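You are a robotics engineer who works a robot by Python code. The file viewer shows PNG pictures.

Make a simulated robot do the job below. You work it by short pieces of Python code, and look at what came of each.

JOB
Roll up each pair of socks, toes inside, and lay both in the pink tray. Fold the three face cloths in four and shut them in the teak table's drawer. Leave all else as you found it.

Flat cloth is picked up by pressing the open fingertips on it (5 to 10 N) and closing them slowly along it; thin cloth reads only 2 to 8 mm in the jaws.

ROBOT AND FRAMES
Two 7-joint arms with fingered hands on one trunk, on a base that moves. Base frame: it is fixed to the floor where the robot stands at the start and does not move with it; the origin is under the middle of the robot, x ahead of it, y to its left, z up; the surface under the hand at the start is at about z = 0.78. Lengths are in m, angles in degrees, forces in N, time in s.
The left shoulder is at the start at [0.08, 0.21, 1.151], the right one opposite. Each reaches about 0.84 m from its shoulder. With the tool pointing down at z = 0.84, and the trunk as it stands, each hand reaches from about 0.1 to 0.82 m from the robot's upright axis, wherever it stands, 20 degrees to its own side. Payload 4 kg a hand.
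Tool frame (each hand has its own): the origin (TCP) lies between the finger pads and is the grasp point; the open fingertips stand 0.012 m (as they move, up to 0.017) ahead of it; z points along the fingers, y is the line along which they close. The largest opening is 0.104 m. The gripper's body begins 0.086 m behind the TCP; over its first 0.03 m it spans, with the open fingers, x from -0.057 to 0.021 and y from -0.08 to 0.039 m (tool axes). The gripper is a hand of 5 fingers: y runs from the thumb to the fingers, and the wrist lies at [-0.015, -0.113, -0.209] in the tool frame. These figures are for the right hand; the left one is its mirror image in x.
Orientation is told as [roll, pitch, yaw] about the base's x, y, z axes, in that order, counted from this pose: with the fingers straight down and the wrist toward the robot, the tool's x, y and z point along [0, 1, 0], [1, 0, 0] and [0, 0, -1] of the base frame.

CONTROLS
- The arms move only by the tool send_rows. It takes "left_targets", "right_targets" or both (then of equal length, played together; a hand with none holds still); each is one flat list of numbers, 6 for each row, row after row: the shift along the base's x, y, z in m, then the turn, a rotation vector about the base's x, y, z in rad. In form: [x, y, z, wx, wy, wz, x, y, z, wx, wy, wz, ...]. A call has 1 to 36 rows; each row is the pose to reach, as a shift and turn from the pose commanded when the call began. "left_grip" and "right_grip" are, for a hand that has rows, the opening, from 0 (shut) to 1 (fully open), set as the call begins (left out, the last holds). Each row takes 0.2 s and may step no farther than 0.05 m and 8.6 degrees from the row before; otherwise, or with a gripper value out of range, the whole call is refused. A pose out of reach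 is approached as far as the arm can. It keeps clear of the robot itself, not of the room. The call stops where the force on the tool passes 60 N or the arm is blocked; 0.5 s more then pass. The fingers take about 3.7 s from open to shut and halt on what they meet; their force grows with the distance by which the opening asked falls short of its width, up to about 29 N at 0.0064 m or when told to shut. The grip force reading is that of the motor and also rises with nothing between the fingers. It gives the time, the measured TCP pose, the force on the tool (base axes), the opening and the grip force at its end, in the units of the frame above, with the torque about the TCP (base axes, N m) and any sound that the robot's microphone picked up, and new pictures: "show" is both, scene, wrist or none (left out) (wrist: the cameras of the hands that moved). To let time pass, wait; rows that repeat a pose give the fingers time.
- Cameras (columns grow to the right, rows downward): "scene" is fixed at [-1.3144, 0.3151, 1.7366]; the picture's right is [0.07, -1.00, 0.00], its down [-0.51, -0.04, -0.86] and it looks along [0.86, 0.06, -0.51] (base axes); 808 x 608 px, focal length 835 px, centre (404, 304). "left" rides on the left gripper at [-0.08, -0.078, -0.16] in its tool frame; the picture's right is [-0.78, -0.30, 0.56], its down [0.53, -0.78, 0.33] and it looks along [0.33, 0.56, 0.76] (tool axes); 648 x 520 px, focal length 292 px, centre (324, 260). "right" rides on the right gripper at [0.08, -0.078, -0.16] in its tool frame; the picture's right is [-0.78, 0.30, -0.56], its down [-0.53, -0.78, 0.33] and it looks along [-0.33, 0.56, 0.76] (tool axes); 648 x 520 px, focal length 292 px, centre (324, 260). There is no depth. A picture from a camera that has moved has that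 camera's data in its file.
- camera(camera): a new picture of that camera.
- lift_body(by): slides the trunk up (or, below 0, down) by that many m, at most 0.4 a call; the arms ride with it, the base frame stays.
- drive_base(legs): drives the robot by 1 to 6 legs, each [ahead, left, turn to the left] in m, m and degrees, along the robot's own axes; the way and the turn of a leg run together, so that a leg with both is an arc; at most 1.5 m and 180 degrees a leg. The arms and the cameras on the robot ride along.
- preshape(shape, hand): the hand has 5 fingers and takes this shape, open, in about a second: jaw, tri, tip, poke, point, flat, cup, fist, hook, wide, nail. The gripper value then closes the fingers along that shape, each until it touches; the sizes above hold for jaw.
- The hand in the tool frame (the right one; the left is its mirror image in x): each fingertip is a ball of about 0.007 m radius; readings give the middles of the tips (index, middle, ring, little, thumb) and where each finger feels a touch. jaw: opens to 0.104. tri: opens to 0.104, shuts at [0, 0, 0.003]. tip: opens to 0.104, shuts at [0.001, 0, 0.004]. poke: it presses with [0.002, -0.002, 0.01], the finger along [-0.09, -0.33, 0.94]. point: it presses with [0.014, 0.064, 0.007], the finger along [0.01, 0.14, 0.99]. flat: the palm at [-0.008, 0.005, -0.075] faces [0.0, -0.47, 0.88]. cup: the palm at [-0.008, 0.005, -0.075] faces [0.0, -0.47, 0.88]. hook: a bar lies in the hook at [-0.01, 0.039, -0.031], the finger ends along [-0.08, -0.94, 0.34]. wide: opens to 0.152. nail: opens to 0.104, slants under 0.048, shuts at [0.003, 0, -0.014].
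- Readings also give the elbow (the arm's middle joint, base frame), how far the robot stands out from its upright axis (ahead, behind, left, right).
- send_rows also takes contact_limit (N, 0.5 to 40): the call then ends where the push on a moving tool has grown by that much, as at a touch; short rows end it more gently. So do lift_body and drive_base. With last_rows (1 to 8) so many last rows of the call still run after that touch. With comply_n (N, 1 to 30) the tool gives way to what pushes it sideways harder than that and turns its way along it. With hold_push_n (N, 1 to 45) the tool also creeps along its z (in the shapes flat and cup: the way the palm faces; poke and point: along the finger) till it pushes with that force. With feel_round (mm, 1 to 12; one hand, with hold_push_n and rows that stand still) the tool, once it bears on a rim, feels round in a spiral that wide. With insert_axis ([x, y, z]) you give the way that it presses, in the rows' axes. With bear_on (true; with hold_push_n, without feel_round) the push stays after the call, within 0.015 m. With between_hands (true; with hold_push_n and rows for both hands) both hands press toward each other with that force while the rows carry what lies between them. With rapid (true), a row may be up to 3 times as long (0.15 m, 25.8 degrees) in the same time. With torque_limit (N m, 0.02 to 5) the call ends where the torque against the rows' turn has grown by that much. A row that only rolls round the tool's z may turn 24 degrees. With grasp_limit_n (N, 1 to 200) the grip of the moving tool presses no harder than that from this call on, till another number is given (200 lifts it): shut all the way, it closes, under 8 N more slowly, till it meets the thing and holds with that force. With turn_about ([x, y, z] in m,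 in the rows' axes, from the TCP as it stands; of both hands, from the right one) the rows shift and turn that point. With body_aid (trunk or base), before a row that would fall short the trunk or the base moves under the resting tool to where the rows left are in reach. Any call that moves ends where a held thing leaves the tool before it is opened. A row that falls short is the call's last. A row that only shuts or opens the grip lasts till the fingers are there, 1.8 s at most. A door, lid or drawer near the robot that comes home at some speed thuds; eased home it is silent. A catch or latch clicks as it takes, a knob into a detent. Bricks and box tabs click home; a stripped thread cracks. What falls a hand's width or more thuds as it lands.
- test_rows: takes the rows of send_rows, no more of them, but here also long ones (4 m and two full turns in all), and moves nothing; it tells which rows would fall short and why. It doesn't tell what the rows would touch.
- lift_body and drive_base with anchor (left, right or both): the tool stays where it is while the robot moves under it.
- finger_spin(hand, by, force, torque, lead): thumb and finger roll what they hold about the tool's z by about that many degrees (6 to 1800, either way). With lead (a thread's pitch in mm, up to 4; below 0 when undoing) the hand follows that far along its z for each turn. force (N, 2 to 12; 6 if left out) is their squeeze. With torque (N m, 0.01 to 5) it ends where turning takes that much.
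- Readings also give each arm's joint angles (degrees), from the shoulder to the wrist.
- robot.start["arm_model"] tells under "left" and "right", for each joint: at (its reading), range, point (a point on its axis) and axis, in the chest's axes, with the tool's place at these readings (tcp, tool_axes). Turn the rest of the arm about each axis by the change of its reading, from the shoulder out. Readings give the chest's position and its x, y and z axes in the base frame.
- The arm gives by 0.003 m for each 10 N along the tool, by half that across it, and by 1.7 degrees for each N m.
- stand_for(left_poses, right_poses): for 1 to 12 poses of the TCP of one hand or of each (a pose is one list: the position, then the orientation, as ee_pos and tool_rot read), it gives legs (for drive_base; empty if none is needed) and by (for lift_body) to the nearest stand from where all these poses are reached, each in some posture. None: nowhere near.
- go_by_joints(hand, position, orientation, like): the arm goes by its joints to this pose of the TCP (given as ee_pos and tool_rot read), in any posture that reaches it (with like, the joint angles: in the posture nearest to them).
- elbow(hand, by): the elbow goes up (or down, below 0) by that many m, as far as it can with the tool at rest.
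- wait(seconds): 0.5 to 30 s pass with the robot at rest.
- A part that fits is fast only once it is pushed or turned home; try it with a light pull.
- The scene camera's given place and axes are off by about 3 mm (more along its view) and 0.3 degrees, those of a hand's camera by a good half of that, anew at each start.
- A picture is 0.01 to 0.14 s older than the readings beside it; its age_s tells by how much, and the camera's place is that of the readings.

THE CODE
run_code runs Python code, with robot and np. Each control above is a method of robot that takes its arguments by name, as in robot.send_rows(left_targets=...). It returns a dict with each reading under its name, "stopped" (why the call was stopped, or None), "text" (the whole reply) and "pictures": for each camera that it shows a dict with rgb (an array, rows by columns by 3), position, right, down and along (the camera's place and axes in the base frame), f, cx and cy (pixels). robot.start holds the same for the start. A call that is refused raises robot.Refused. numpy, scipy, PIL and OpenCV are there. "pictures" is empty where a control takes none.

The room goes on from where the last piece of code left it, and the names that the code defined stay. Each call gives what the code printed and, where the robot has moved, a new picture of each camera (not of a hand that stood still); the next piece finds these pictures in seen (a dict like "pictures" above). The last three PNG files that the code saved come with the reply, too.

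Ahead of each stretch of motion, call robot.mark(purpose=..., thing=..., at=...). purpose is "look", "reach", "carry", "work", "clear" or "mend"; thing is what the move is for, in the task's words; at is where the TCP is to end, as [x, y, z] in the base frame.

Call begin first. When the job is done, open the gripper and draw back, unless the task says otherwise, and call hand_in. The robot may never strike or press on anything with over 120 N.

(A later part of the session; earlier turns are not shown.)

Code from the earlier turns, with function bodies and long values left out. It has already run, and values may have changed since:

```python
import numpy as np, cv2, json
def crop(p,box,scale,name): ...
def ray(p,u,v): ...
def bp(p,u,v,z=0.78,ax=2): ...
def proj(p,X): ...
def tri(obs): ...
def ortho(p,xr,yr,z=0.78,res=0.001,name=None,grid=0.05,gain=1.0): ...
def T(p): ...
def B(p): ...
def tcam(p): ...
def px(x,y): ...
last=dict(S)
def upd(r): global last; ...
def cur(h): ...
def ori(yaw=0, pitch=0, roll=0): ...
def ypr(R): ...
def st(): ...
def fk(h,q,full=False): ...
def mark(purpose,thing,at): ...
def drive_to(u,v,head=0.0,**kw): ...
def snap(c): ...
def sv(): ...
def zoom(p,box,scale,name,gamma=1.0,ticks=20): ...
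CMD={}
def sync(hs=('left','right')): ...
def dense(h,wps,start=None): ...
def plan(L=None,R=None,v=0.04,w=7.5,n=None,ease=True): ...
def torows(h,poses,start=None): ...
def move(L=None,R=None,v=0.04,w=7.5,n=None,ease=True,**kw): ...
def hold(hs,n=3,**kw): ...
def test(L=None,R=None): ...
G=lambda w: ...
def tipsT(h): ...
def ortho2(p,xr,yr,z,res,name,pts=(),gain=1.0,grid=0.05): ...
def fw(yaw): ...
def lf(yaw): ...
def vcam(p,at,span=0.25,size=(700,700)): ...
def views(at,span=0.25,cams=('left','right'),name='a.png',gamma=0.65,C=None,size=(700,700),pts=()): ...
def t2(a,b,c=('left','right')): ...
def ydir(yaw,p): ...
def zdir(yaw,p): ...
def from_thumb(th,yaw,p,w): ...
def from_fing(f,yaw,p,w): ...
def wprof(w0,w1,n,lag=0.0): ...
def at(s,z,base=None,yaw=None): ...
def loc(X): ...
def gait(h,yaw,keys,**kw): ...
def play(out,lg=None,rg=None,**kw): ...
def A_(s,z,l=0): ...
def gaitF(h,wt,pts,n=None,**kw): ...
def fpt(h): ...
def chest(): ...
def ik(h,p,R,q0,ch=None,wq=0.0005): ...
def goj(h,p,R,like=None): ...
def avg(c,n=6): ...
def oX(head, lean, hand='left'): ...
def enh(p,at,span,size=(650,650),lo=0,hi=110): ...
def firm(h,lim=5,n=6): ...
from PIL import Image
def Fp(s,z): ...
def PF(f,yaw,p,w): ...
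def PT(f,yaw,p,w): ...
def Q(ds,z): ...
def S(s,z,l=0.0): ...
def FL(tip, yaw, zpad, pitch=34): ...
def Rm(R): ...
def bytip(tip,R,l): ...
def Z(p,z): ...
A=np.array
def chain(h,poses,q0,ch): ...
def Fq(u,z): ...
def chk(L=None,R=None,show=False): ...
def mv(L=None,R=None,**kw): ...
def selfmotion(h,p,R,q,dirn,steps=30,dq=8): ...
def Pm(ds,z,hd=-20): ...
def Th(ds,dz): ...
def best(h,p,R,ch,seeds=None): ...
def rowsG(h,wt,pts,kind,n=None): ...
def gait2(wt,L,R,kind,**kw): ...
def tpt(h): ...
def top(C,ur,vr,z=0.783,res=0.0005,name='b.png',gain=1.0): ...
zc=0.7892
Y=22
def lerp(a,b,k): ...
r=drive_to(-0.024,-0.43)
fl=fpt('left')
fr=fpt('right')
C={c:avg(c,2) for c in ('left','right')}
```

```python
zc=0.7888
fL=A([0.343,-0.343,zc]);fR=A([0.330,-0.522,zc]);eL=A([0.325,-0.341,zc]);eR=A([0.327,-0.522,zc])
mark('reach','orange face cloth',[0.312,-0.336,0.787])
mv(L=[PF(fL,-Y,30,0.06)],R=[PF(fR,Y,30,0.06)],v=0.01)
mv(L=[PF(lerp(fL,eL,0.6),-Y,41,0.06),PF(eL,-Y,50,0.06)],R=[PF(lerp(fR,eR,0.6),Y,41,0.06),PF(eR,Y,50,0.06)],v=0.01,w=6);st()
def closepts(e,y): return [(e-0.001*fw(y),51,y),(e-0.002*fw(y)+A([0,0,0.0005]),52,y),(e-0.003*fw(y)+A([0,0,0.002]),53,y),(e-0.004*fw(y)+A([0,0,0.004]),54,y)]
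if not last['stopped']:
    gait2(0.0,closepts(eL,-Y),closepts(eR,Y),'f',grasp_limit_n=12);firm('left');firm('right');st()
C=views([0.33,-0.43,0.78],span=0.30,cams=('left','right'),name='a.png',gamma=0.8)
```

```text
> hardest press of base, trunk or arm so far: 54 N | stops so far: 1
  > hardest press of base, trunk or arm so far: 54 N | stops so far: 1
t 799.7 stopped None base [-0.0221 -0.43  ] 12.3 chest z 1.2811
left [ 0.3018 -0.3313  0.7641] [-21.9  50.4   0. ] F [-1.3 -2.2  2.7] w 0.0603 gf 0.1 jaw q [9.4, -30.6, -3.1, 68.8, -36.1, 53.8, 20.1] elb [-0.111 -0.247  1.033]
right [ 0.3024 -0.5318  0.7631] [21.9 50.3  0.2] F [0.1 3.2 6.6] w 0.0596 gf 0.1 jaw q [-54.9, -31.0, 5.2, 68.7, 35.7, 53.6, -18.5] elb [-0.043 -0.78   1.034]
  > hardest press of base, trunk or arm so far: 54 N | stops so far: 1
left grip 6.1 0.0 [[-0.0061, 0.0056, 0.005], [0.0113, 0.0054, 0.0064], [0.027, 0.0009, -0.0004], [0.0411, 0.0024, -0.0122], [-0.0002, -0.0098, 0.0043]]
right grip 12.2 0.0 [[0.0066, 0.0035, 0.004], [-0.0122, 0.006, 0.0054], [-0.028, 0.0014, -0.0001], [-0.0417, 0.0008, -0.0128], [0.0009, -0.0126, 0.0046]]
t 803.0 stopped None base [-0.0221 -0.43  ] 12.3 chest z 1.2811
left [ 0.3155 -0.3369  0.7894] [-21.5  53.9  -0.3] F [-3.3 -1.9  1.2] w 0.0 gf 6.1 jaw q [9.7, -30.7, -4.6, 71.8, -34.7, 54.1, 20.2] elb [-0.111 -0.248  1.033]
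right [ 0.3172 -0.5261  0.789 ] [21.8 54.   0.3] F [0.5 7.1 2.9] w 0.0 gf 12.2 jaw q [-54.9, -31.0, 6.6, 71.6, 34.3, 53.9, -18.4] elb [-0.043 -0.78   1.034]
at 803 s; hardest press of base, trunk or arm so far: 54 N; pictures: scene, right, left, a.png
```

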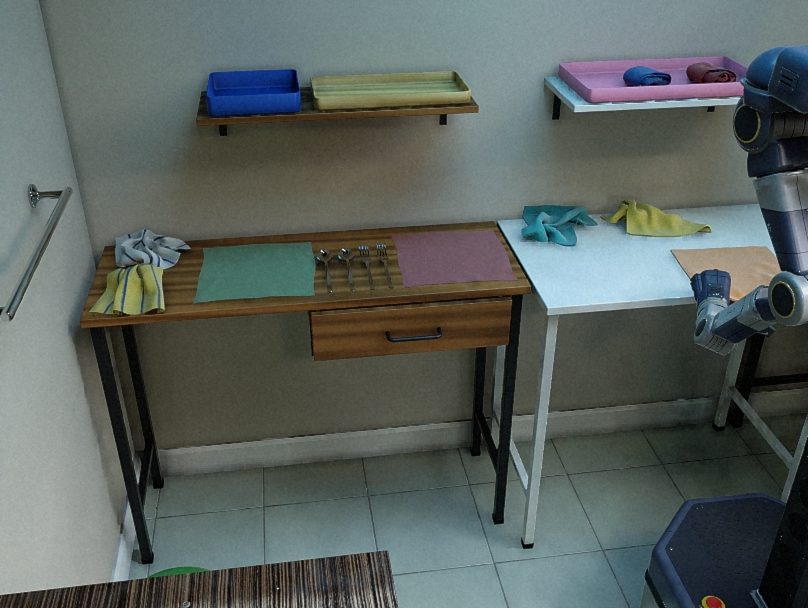

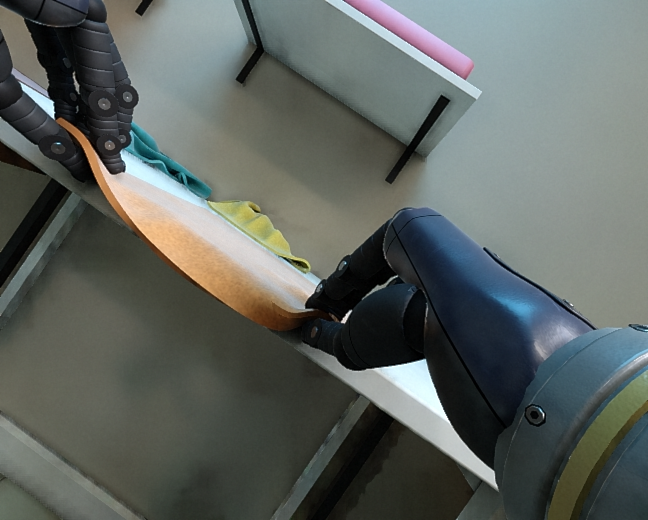

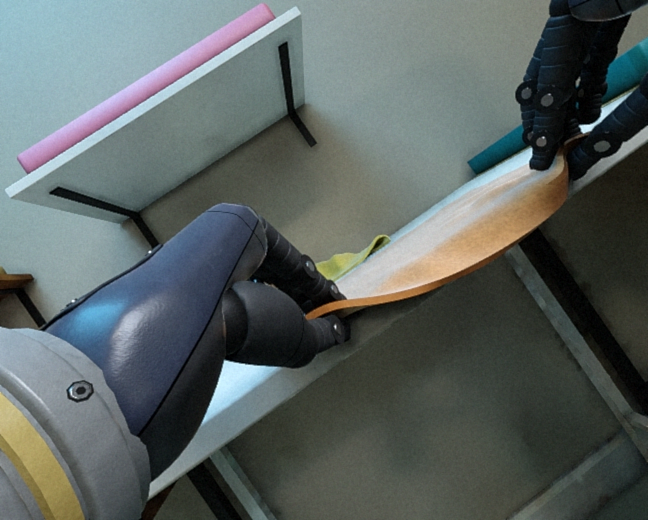

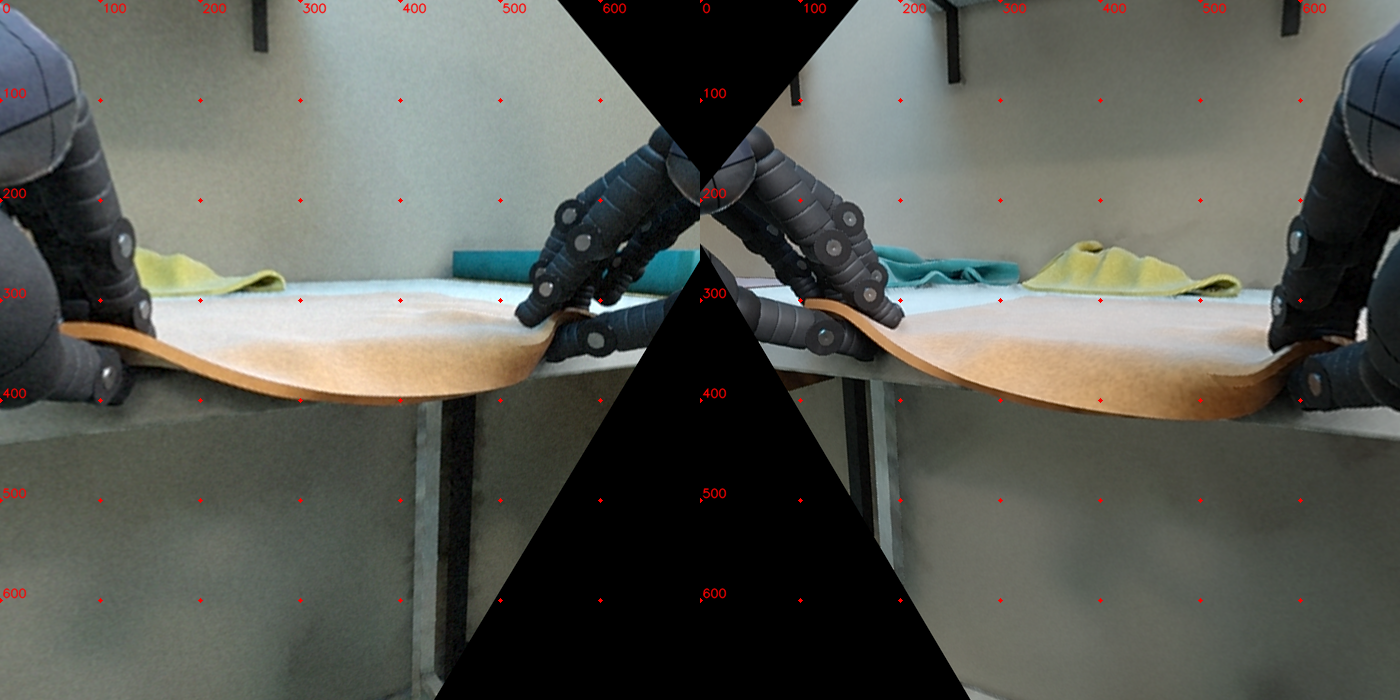

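```python
firm('left',10,3)
def arc(p,prof,y,dv=0):
    return [(A([p[0]+du,p[1]+dv*k,z]),ori(y,pt)) for du,z,pt,k in prof]
prof=[(0.008,0.812,44,0.0),(0.024,0.838,30,0.1),(0.06,0.872,14,0.3),(0.11,0.892,2,0.5),(0.155,0.872,-3,0.75),(0.18,0.84,-4,0.9)]
pL=CMD['left'][0];pR=CMD['right'][0]
WL=arc(pL+A([0,0.002,0]),prof,-Y,-0.016);WR=arc(pR+A([-0.002,-0.002,0]),prof,Y,-0.018)
mark('work','orange face cloth',[0.525,-0.35,0.80])
mv(L=WL,R=WR,v=0.018,w=7);st()
C={c:avg(c,2) for c in ('left','right')}
views([0.50,-0.45,0.80],span=0.34,cams=('left','right'),name='a.png',gamma=0.8,C=C)
top(C,(0.36,0.62),(-0.62,-0.29))
```

```text
left grip 4.6 0.0 [[-0.0062, 0.0071, 0.0046], [0.0116, 0.006, 0.0051], [0.027, 0.0009, -0.0004], [0.0411, 0.0024, -0.0122], [-0.0003, -0.0086, 0.0039]]
  > hardest press of base, trunk or arm so far: 54 N | stops so far: 1
t 809.5 stopped None base [-0.0221 -0.43  ] 12.3 chest z 1.2811
left [ 0.4966 -0.3493  0.8391] [-22.   -3.9   0.2] F [ 0.3 -2.7  0.7] w 0.0 gf 12.8 jaw q [-59.2, 30.0, 69.0, 82.9, -10.0, -65.7, -34.2] elb [ 0.115 -0.354  1.018]
right [ 0.4962 -0.5439  0.8385] [21.9 -3.8  0.2] F [-2.4  3.5  1.6] w 0.0 gf 11.9 jaw q [5.1, 16.0, -15.9, 84.0, 11.1, -66.7, -11.9] elb [ 0.12  -0.652  0.987]
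at 810 s; hardest press of base, trunk or arm so far: 54 N; pictures: scene, right, left, a.png, b.png
```

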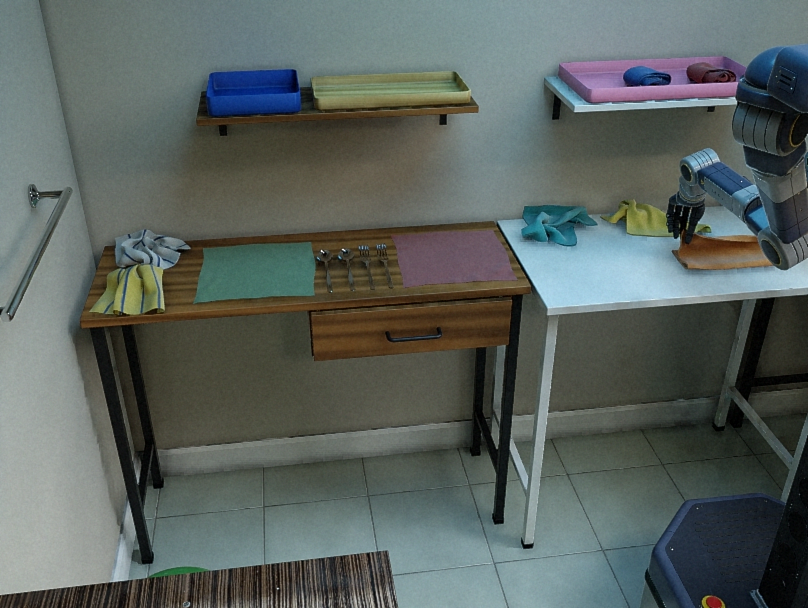

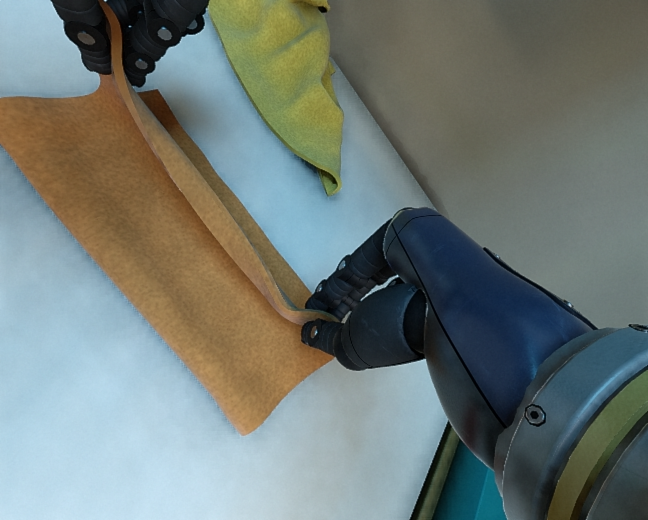

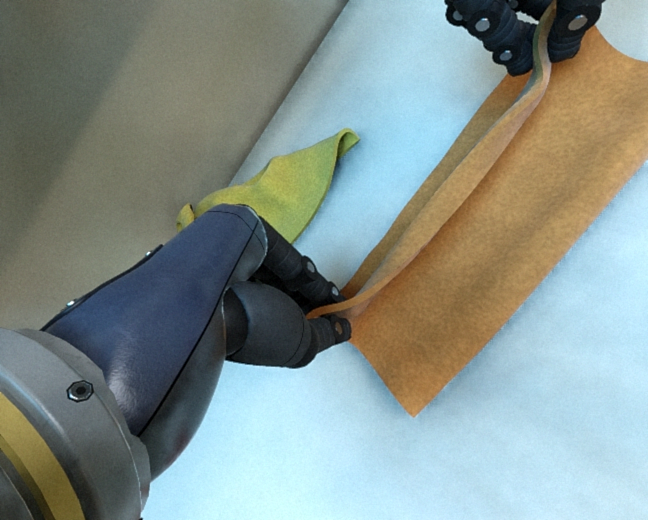

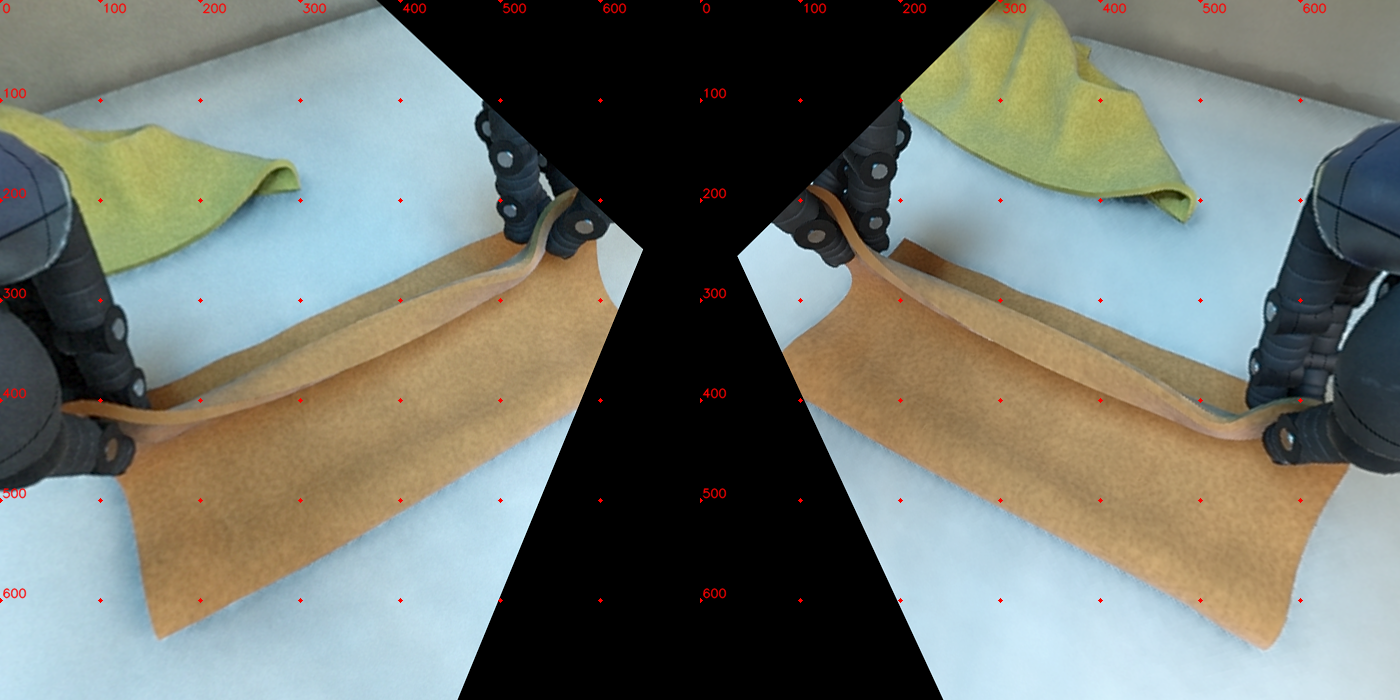

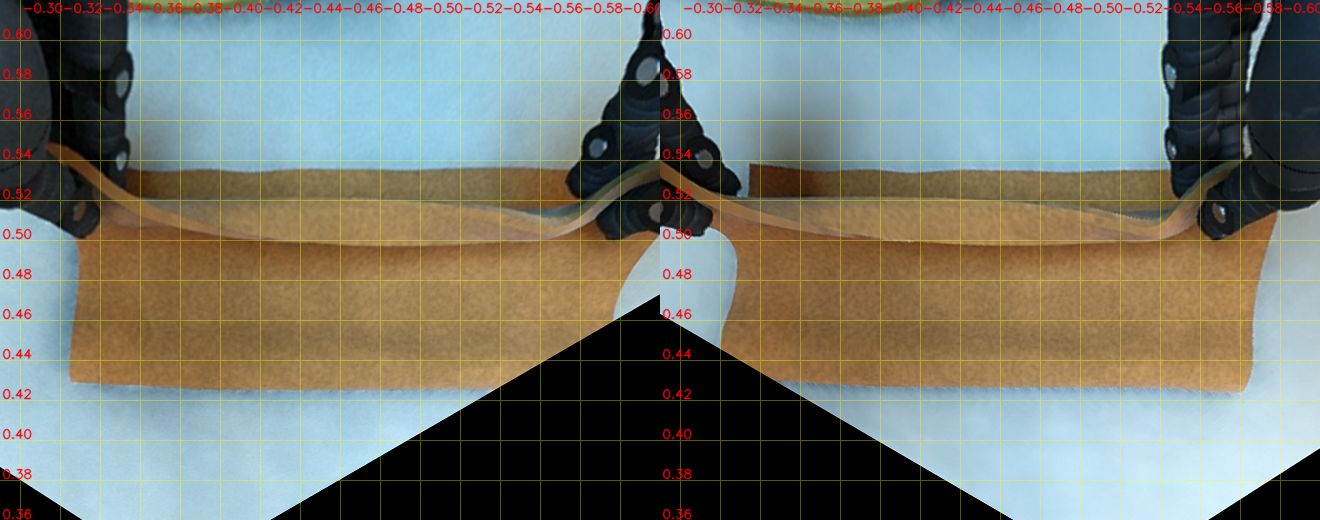

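```python
WL=[(A([0.506,-0.356,0.82]),ori(-Y,-5)),(A([0.511,-0.359,0.80]),ori(-Y,-5))]
WR=[(A([0.504,-0.551,0.82]),ori(Y,-5)),(A([0.508,-0.554,0.80]),ori(Y,-5))]
mv(L=WL,R=WR,v=0.01)
tl=tpt('left');tr=tpt('right');print(tl,tr)
gait2(0.04,[(Z(tl,0.7955),2,-Y),(Z(tl,0.7945),10,-Y),(Z(tl,0.794),16,-Y)],[(Z(tr,0.7955),2,Y),(Z(tr,0.7945),10,Y),(Z(tr,0.794),16,Y)],'t',grasp_limit_n=200);st()
C={c:avg(c,2) for c in ('left','right')}
views([0.50,-0.455,0.79],span=0.34,cams=('left','right'),name='a.png',gamma=0.8,C=C)
top(C,(0.36,0.62),(-0.62,-0.29),z=0.787)
```

```text
> hardest press of base, trunk or arm so far: 54 N | stops so far: 1
[ 0.5038 -0.3561  0.7977] [ 0.5008 -0.5569  0.7977]
  > hardest press of base, trunk or arm so far: 54 N | stops so far: 1
t 814.1 stopped None base [-0.0221 -0.43  ] 12.3 chest z 1.2811
left [ 0.53   -0.3654  0.8049] [-21.8  15.5   0.2] F [-0.6 -2.   1.7] w 0.0414 gf 0.1 jaw q [-64.5, 19.5, 71.4, 75.8, 14.6, -37.7, -43.4] elb [ 0.081 -0.314  0.996]
right [ 0.5254 -0.5478  0.8039] [22.3 15.8 -0.1] F [ 0.7  2.6 -0.7] w 0.021 gf 0.9 jaw q [9.3, 7.5, -14.2, 77.8, 26.0, -35.9, -30.9] elb [ 0.076 -0.648  0.981]
at 814 s; hardest press of base, trunk or arm so far: 54 N; pictures: scene, right, left, a.png, b.png
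```

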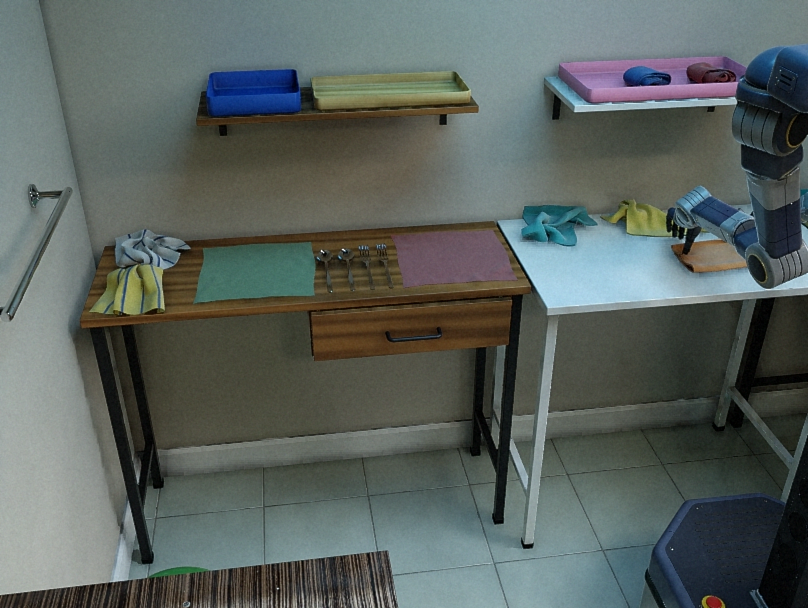

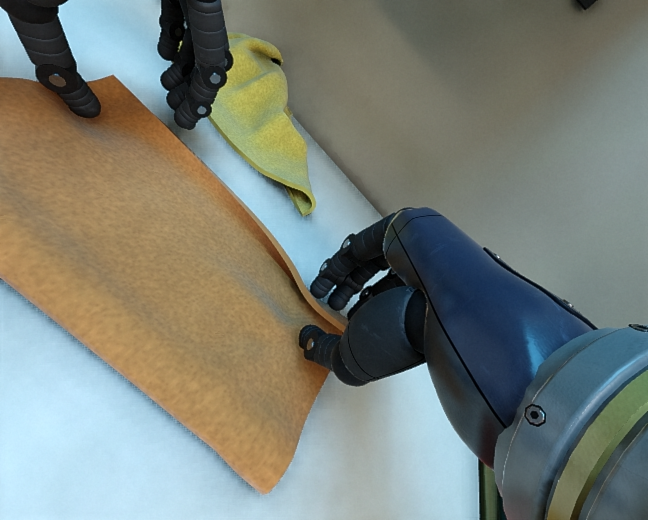

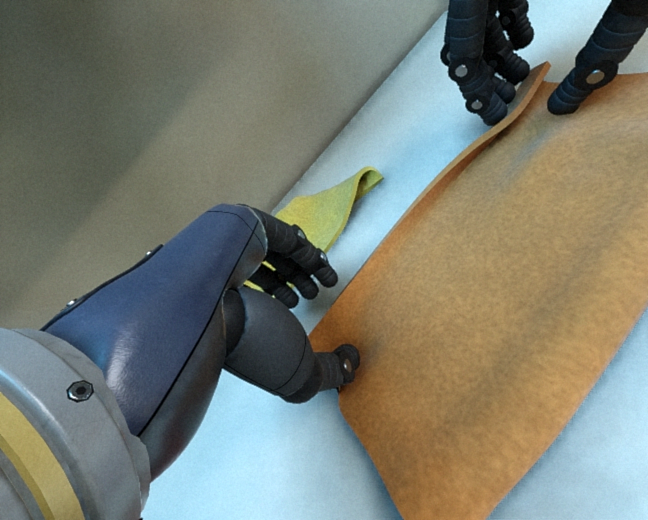

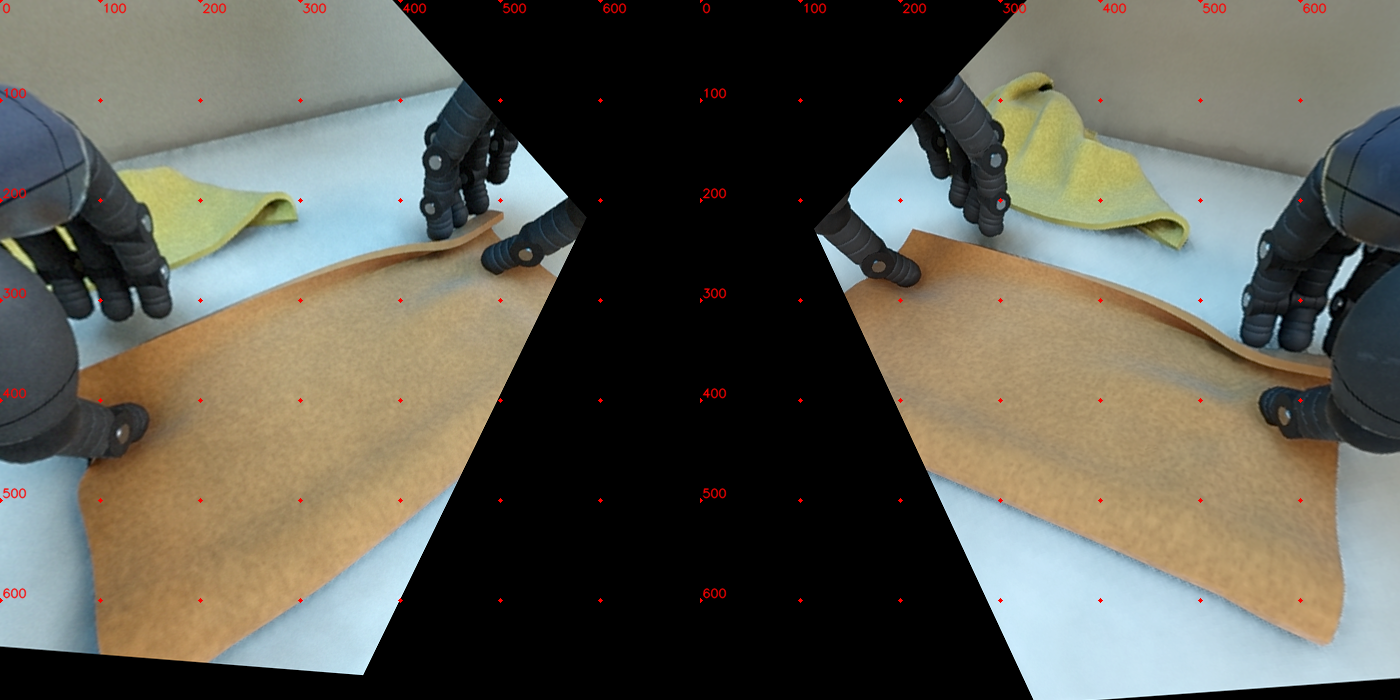

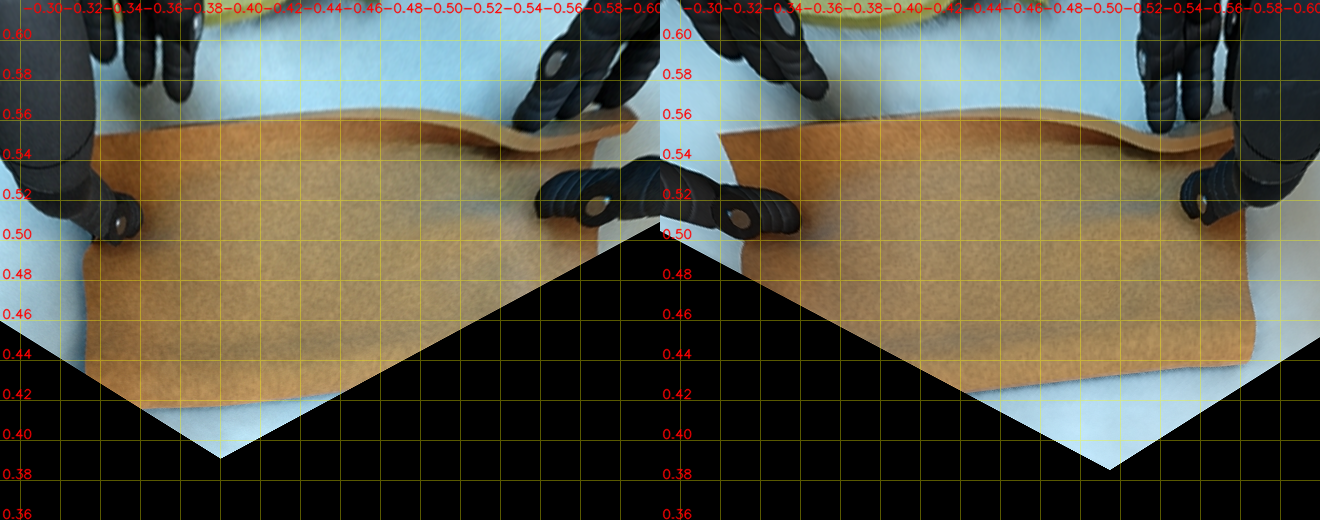

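```python
upd(robot.camera(camera='right'));print(last['right_width'],last['right_fingertips'],last['right_grasp_force'])
tr=tpt('right');print(tr)
gait('right',Y,[(0.045,[(Z(tr,0.7945),18),(Z(tr,0.794),20)])]);st()
C={c:avg(c,3) for c in ('left','right')}
views([0.49,-0.335,0.79],span=0.2,cams=('left','right'),name='a.png',gamma=0.8,C=C)
top(C,(0.36,0.62),(-0.62,-0.29),z=0.787)
```

```text
0.021 [[0.0065, 0.0182, 0.0041], [-0.0109, 0.0181, 0.0044], [-0.0279, 0.0124, 0.0013], [-0.0432, 0.015, -0.0115], [0.0016, -0.0165, 0.0018]] 0.9
[ 0.5093 -0.5535  0.7966]
  > hardest press of base, trunk or arm so far: 54 N | stops so far: 1
t 815.6 stopped None base [-0.0221 -0.43  ] 12.3 chest z 1.2811
left [ 0.5297 -0.3652  0.8053] [-21.8  15.5   0.2] F [-0.8 -1.7  2.2] w 0.0399 gf 0.2 jaw q [-64.4, 19.6, 71.4, 75.8, 14.5, -37.8, -43.4] elb [ 0.081 -0.315  0.996]
right [ 0.5354 -0.5434  0.8078] [21.9 19.8  0.1] F [-0.1  3.7  3.3] w 0.047 gf 0.0 jaw q [9.4, 7.5, -14.5, 76.2, 30.8, -31.1, -34.9] elb [ 0.075 -0.649  0.981]
at 816 s; hardest press of base, trunk or arm so far: 54 N; pictures: scene, right, a.png, b.png
```

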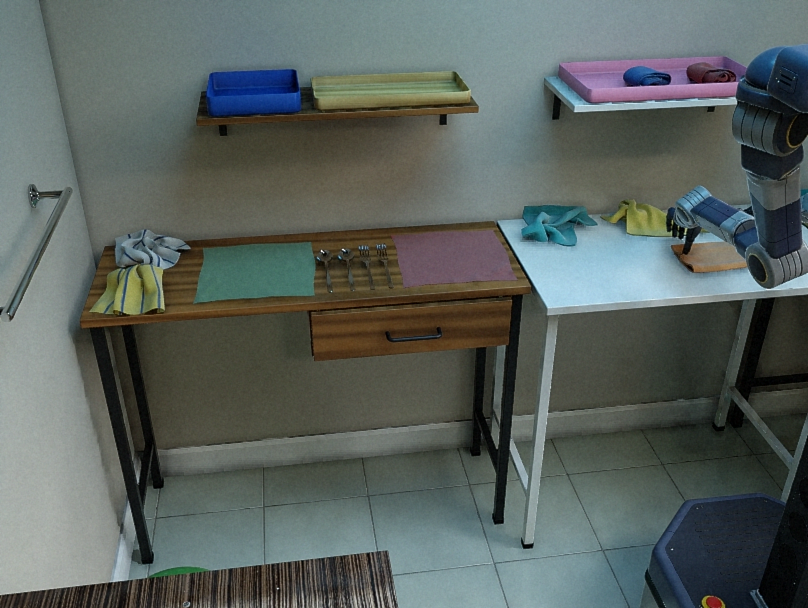

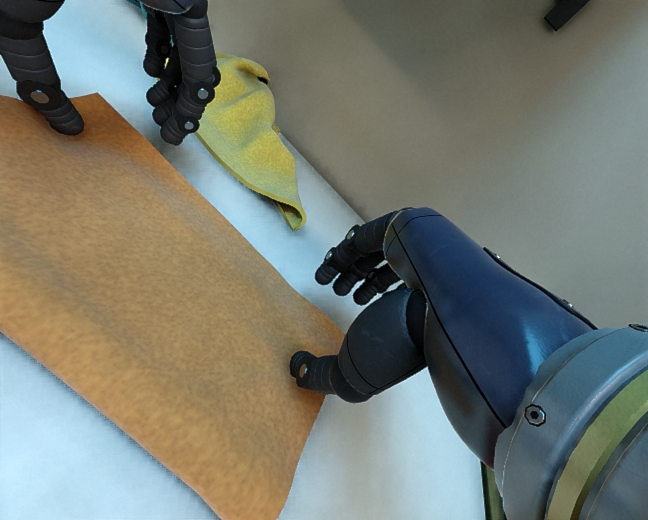

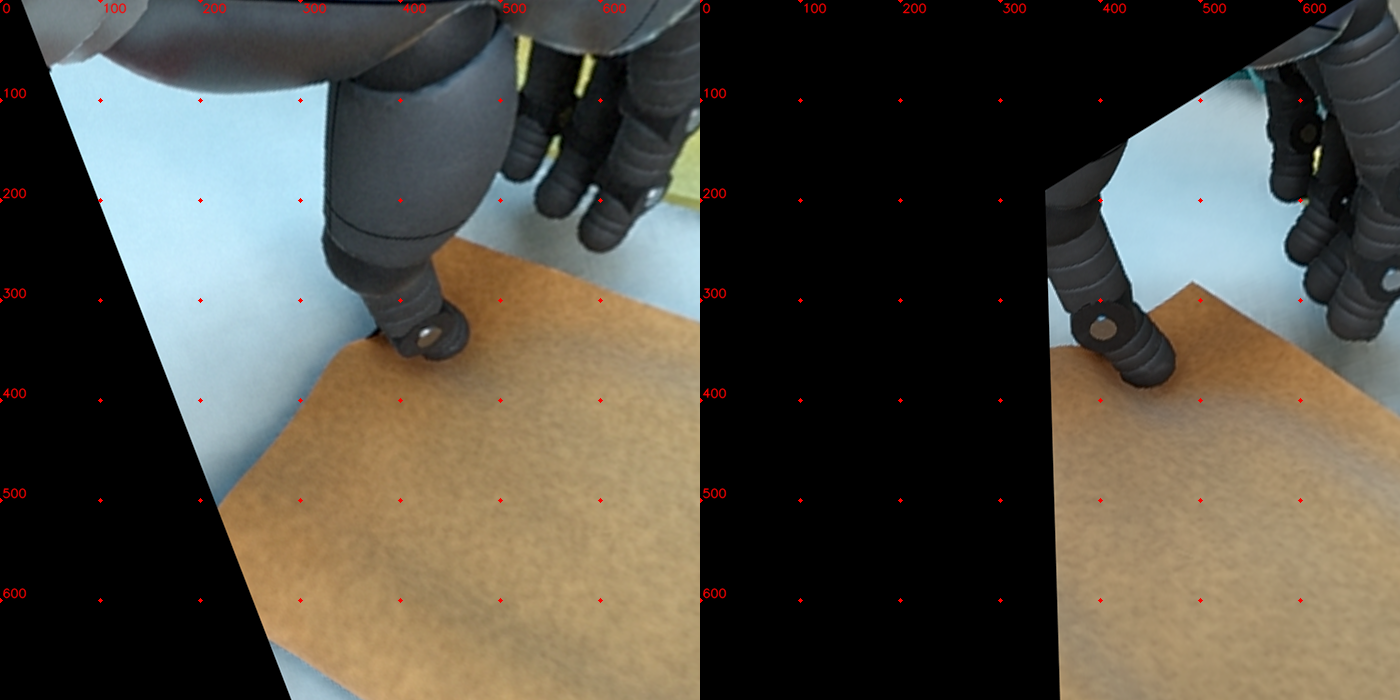

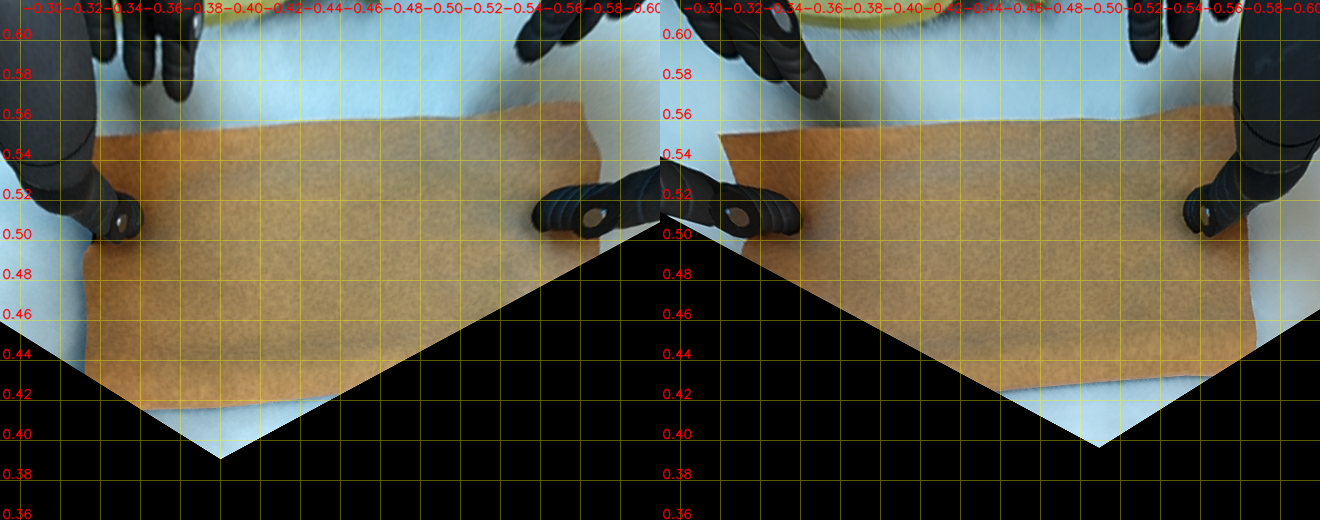

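```python
tl=tpt('left');tr=tpt('right');c0=(tl+tr)/2;hv=(tl-tr)/2;hl=np.linalg.norm(hv[:2]);a0=np.degrees(np.arctan2(hv[1],hv[0]));print(tl,tr,a0,hl)
c1=A([0.445,-0.455,0.794]);a1=-1.5
WL=[];WR=[]
for k in np.linspace(0,1,7)[1:]:
    c_=lerp(c0,c1,k);a=a0+(a1-a0)*k
    WL.append(PT(Z(c_+hl*fw(a),0.7938),-22-63*k,16,0.04));WR.append(PT(Z(c_-hl*fw(a),0.7938),22-27*k,20,0.047))
chk(WL,WR,show=True)
for (pl,Rl),(pr,Rr) in zip(WL,WR):
    cl=pl+Rl@A([-0.08,-0.078,-0.16]);cr=pr+Rr@A([0.08,-0.078,-0.16])
    ptsR=[pr+Rr@A(q) for q in [(0,0.06,-0.03),(0,0.06,-0.08),(0,0.02,-0.12),(0,-0.04,-0.16)]];ptsL=[pl+Rl@A(q) for q in [(0,0.06,-0.03),(0,0.06,-0.08),(0,0.02,-0.12),(0,-0.04,-0.16),(0,-0.113,-0.209)]]
    print(round(np.linalg.norm(cl-cr),3),round(min(np.linalg.norm(cl-q) for q in ptsR),3),round(min(np.linalg.norm(cr-q) for q in ptsL),3))
```

```text
[ 0.5039 -0.3561  0.794 ] [ 0.5084 -0.5538  0.7937] 91.31871311834976 0.0988795482866268
every row is in reach
left fingertips at the last pose, as now bent (base frame): [[0.641, -0.382, 0.808], [0.657, -0.377, 0.808], [0.672, -0.371, 0.811], [0.687, -0.365, 0.824], [0.631, -0.33, 0.794]]
right fingertips at the last pose, as now bent (base frame): [[0.492, -0.354, 0.812], [0.495, -0.371, 0.813], [0.496, -0.388, 0.816], [0.496, -0.403, 0.828], [0.434, -0.368, 0.792]]
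0.136 0.19 0.214
0.152 0.179 0.232
0.166 0.166 0.249
0.18 0.146 0.264
0.192 0.126 0.277
0.203 0.106 0.285
at 816 s; hardest press of base, trunk or arm so far: 54 N; pictures: scene
```

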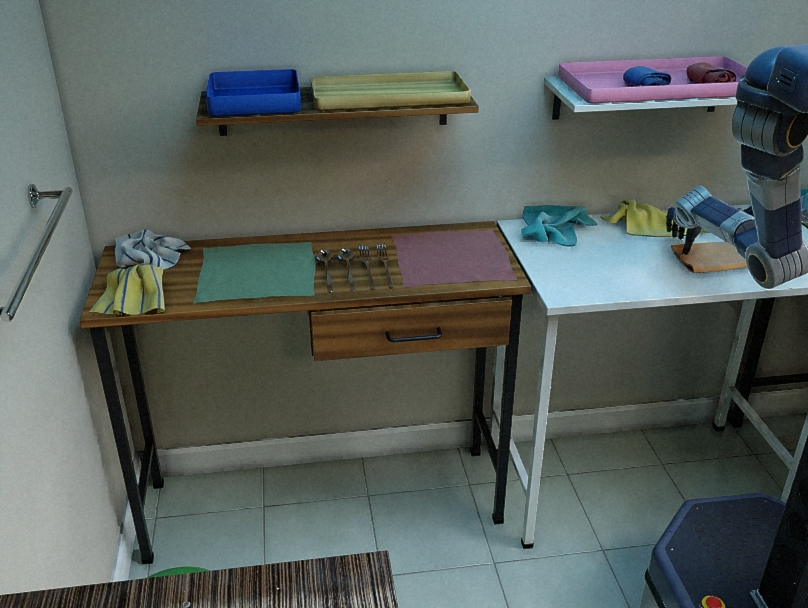

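```python
_play=play
def play(out,lg=None,rg=None,**kw):
    import io,contextlib
    b=io.StringIO()
    with contextlib.redirect_stdout(b): r=_play(out,lg=lg,rg=rg,**kw)
    for l in b.getvalue().split('\n'):
        if l.strip() and l.strip()!='> hardest press of base, trunk or arm so far: 54 N | stops so far: 1': print(l)
    return r
mark('work','orange face cloth',WR[-1][0])
move(L=WL,R=WR,v=0.016,w=6);st()
C={c:avg(c,3) for c in ('left','right')}
views([0.42,-0.44,0.79],span=0.3,cams=('left','right'),name='a.png',gamma=0.8,C=C)
top(C,(0.28,0.62),(-0.56,-0.32),z=0.787)
```

```text
t 819.6 stopped None base [-0.0221 -0.43  ] 12.3 chest z 1.2809
left [ 0.5488 -0.4827  0.8049] [-85.   15.8   0.3] F [0.7 1.9 3.6] w 0.0386 gf 0.1 jaw q [-18.8, 51.1, 42.8, 19.7, 22.2, -68.6, -104.4] elb [ 0.265 -0.306  1.081]
right [ 0.3748 -0.4548  0.8076] [-4.9 19.8 -0.2] F [-0.2  0.7  1.6] w 0.0449 gf 0.1 jaw q [26.4, -23.1, -55.0, 91.2, -70.1, -38.7, 64.9] elb [-0.065 -0.598  1.009]
at 820 s; hardest press of base, trunk or arm so far: 54 N; pictures: scene, right, left, a.png, b.png
```

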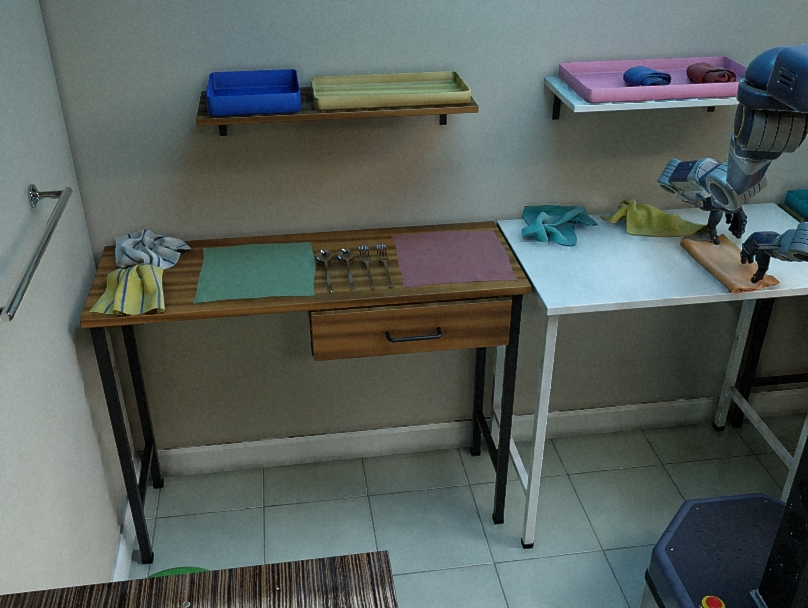

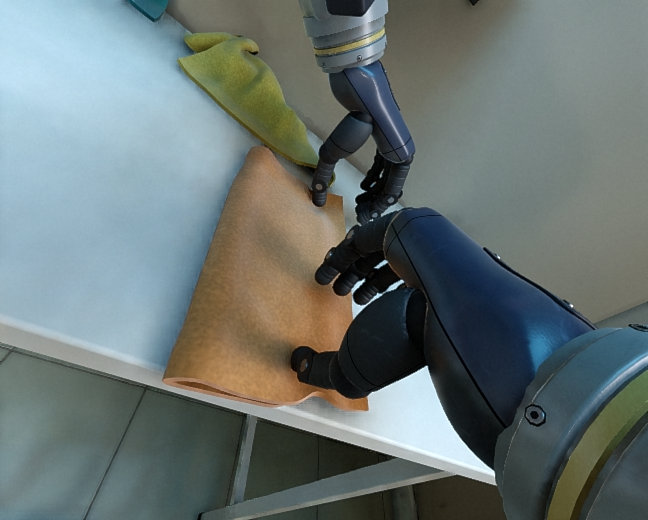

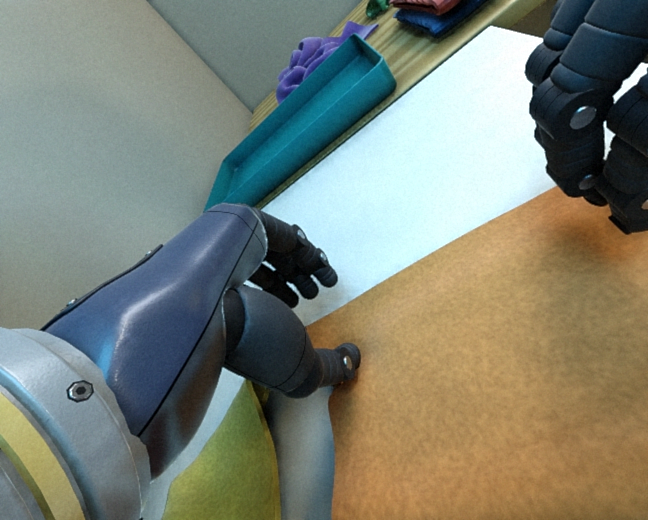

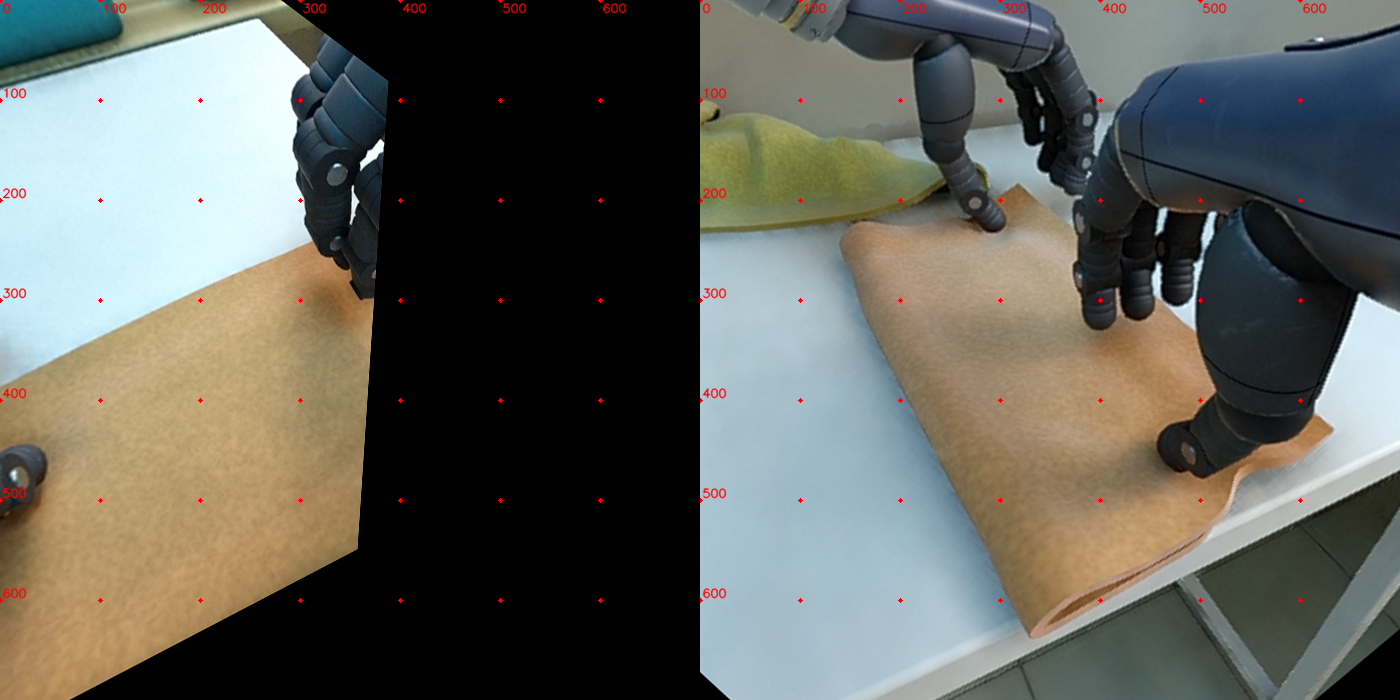

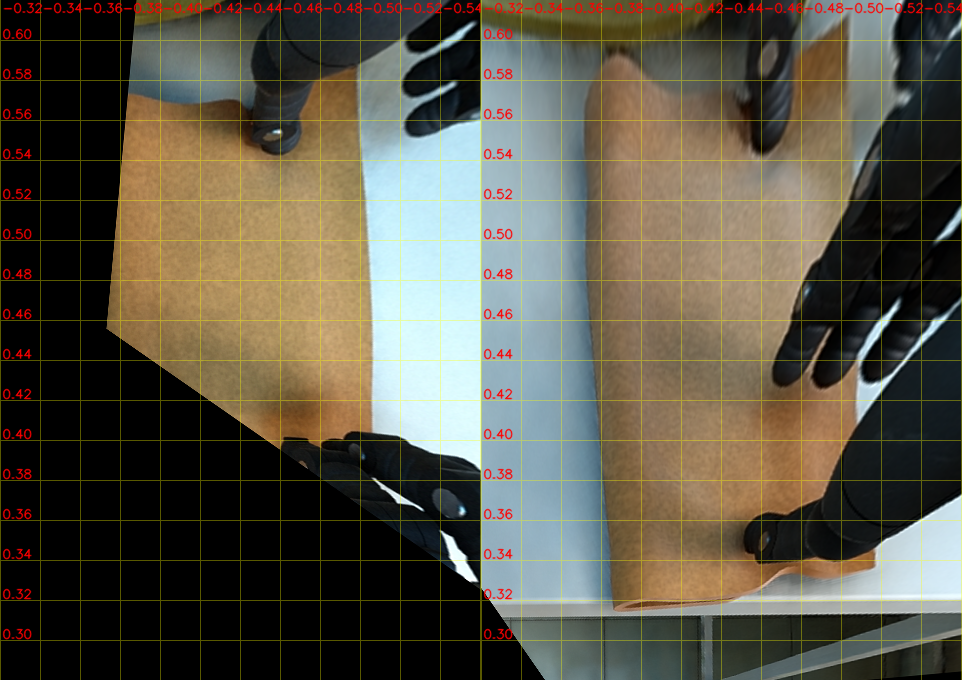

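```python
pl,Rl=CMD['left'];pr,Rr=CMD['right']
WL=[(pl+A([0,0,0.025]),Rl),(A([0.52,-0.38,0.86]),ori(-82,17)),(A([0.47,-0.22,0.85]),ori(-78,17))]
WR=[(pr+A([0,0,0.02]),Rr),PF(A([0.385,-0.45,0.838]),2,22,0.055),PF(A([0.355,-0.445,0.83]),10,24,0.06)]
mark('reach','orange face cloth',[0.315,-0.445,0.79])
mv(L=WL,R=WR,v=0.03,rg=G(0.06));st()
C={c:avg(c,3) for c in ('left','right')}
views([0.36,-0.445,0.79],span=0.22,cams=('left','right'),name='a.png',gamma=0.8,C=C)
top(C,(0.28,0.62),(-0.56,-0.32),z=0.787)
```

```text
t 823.4 stopped None base [-0.0221 -0.43  ] 12.3 chest z 1.2818
left [ 0.4721 -0.22    0.85  ] [-78.1  17.1  -0.1] F [ 0.7 -1.2 -1.2] w 0.0386 gf 0.0 jaw q [-2.2, 35.2, 48.6, 58.8, 23.9, -107.2, -110.5] elb [ 0.219 -0.243  1.029]
right [ 0.3202 -0.4508  0.8177] [ 9.9 23.9 -0.2] F [1.5 2.8 1.6] w 0.0605 gf 0.0 jaw q [10.9, -35.2, -34.7, 99.3, -74.2, -17.2, 60.2] elb [-0.128 -0.616  1.046]
at 823 s; hardest press of base, trunk or arm so far: 54 N; pictures: scene, right, left, a.png, b.png
```

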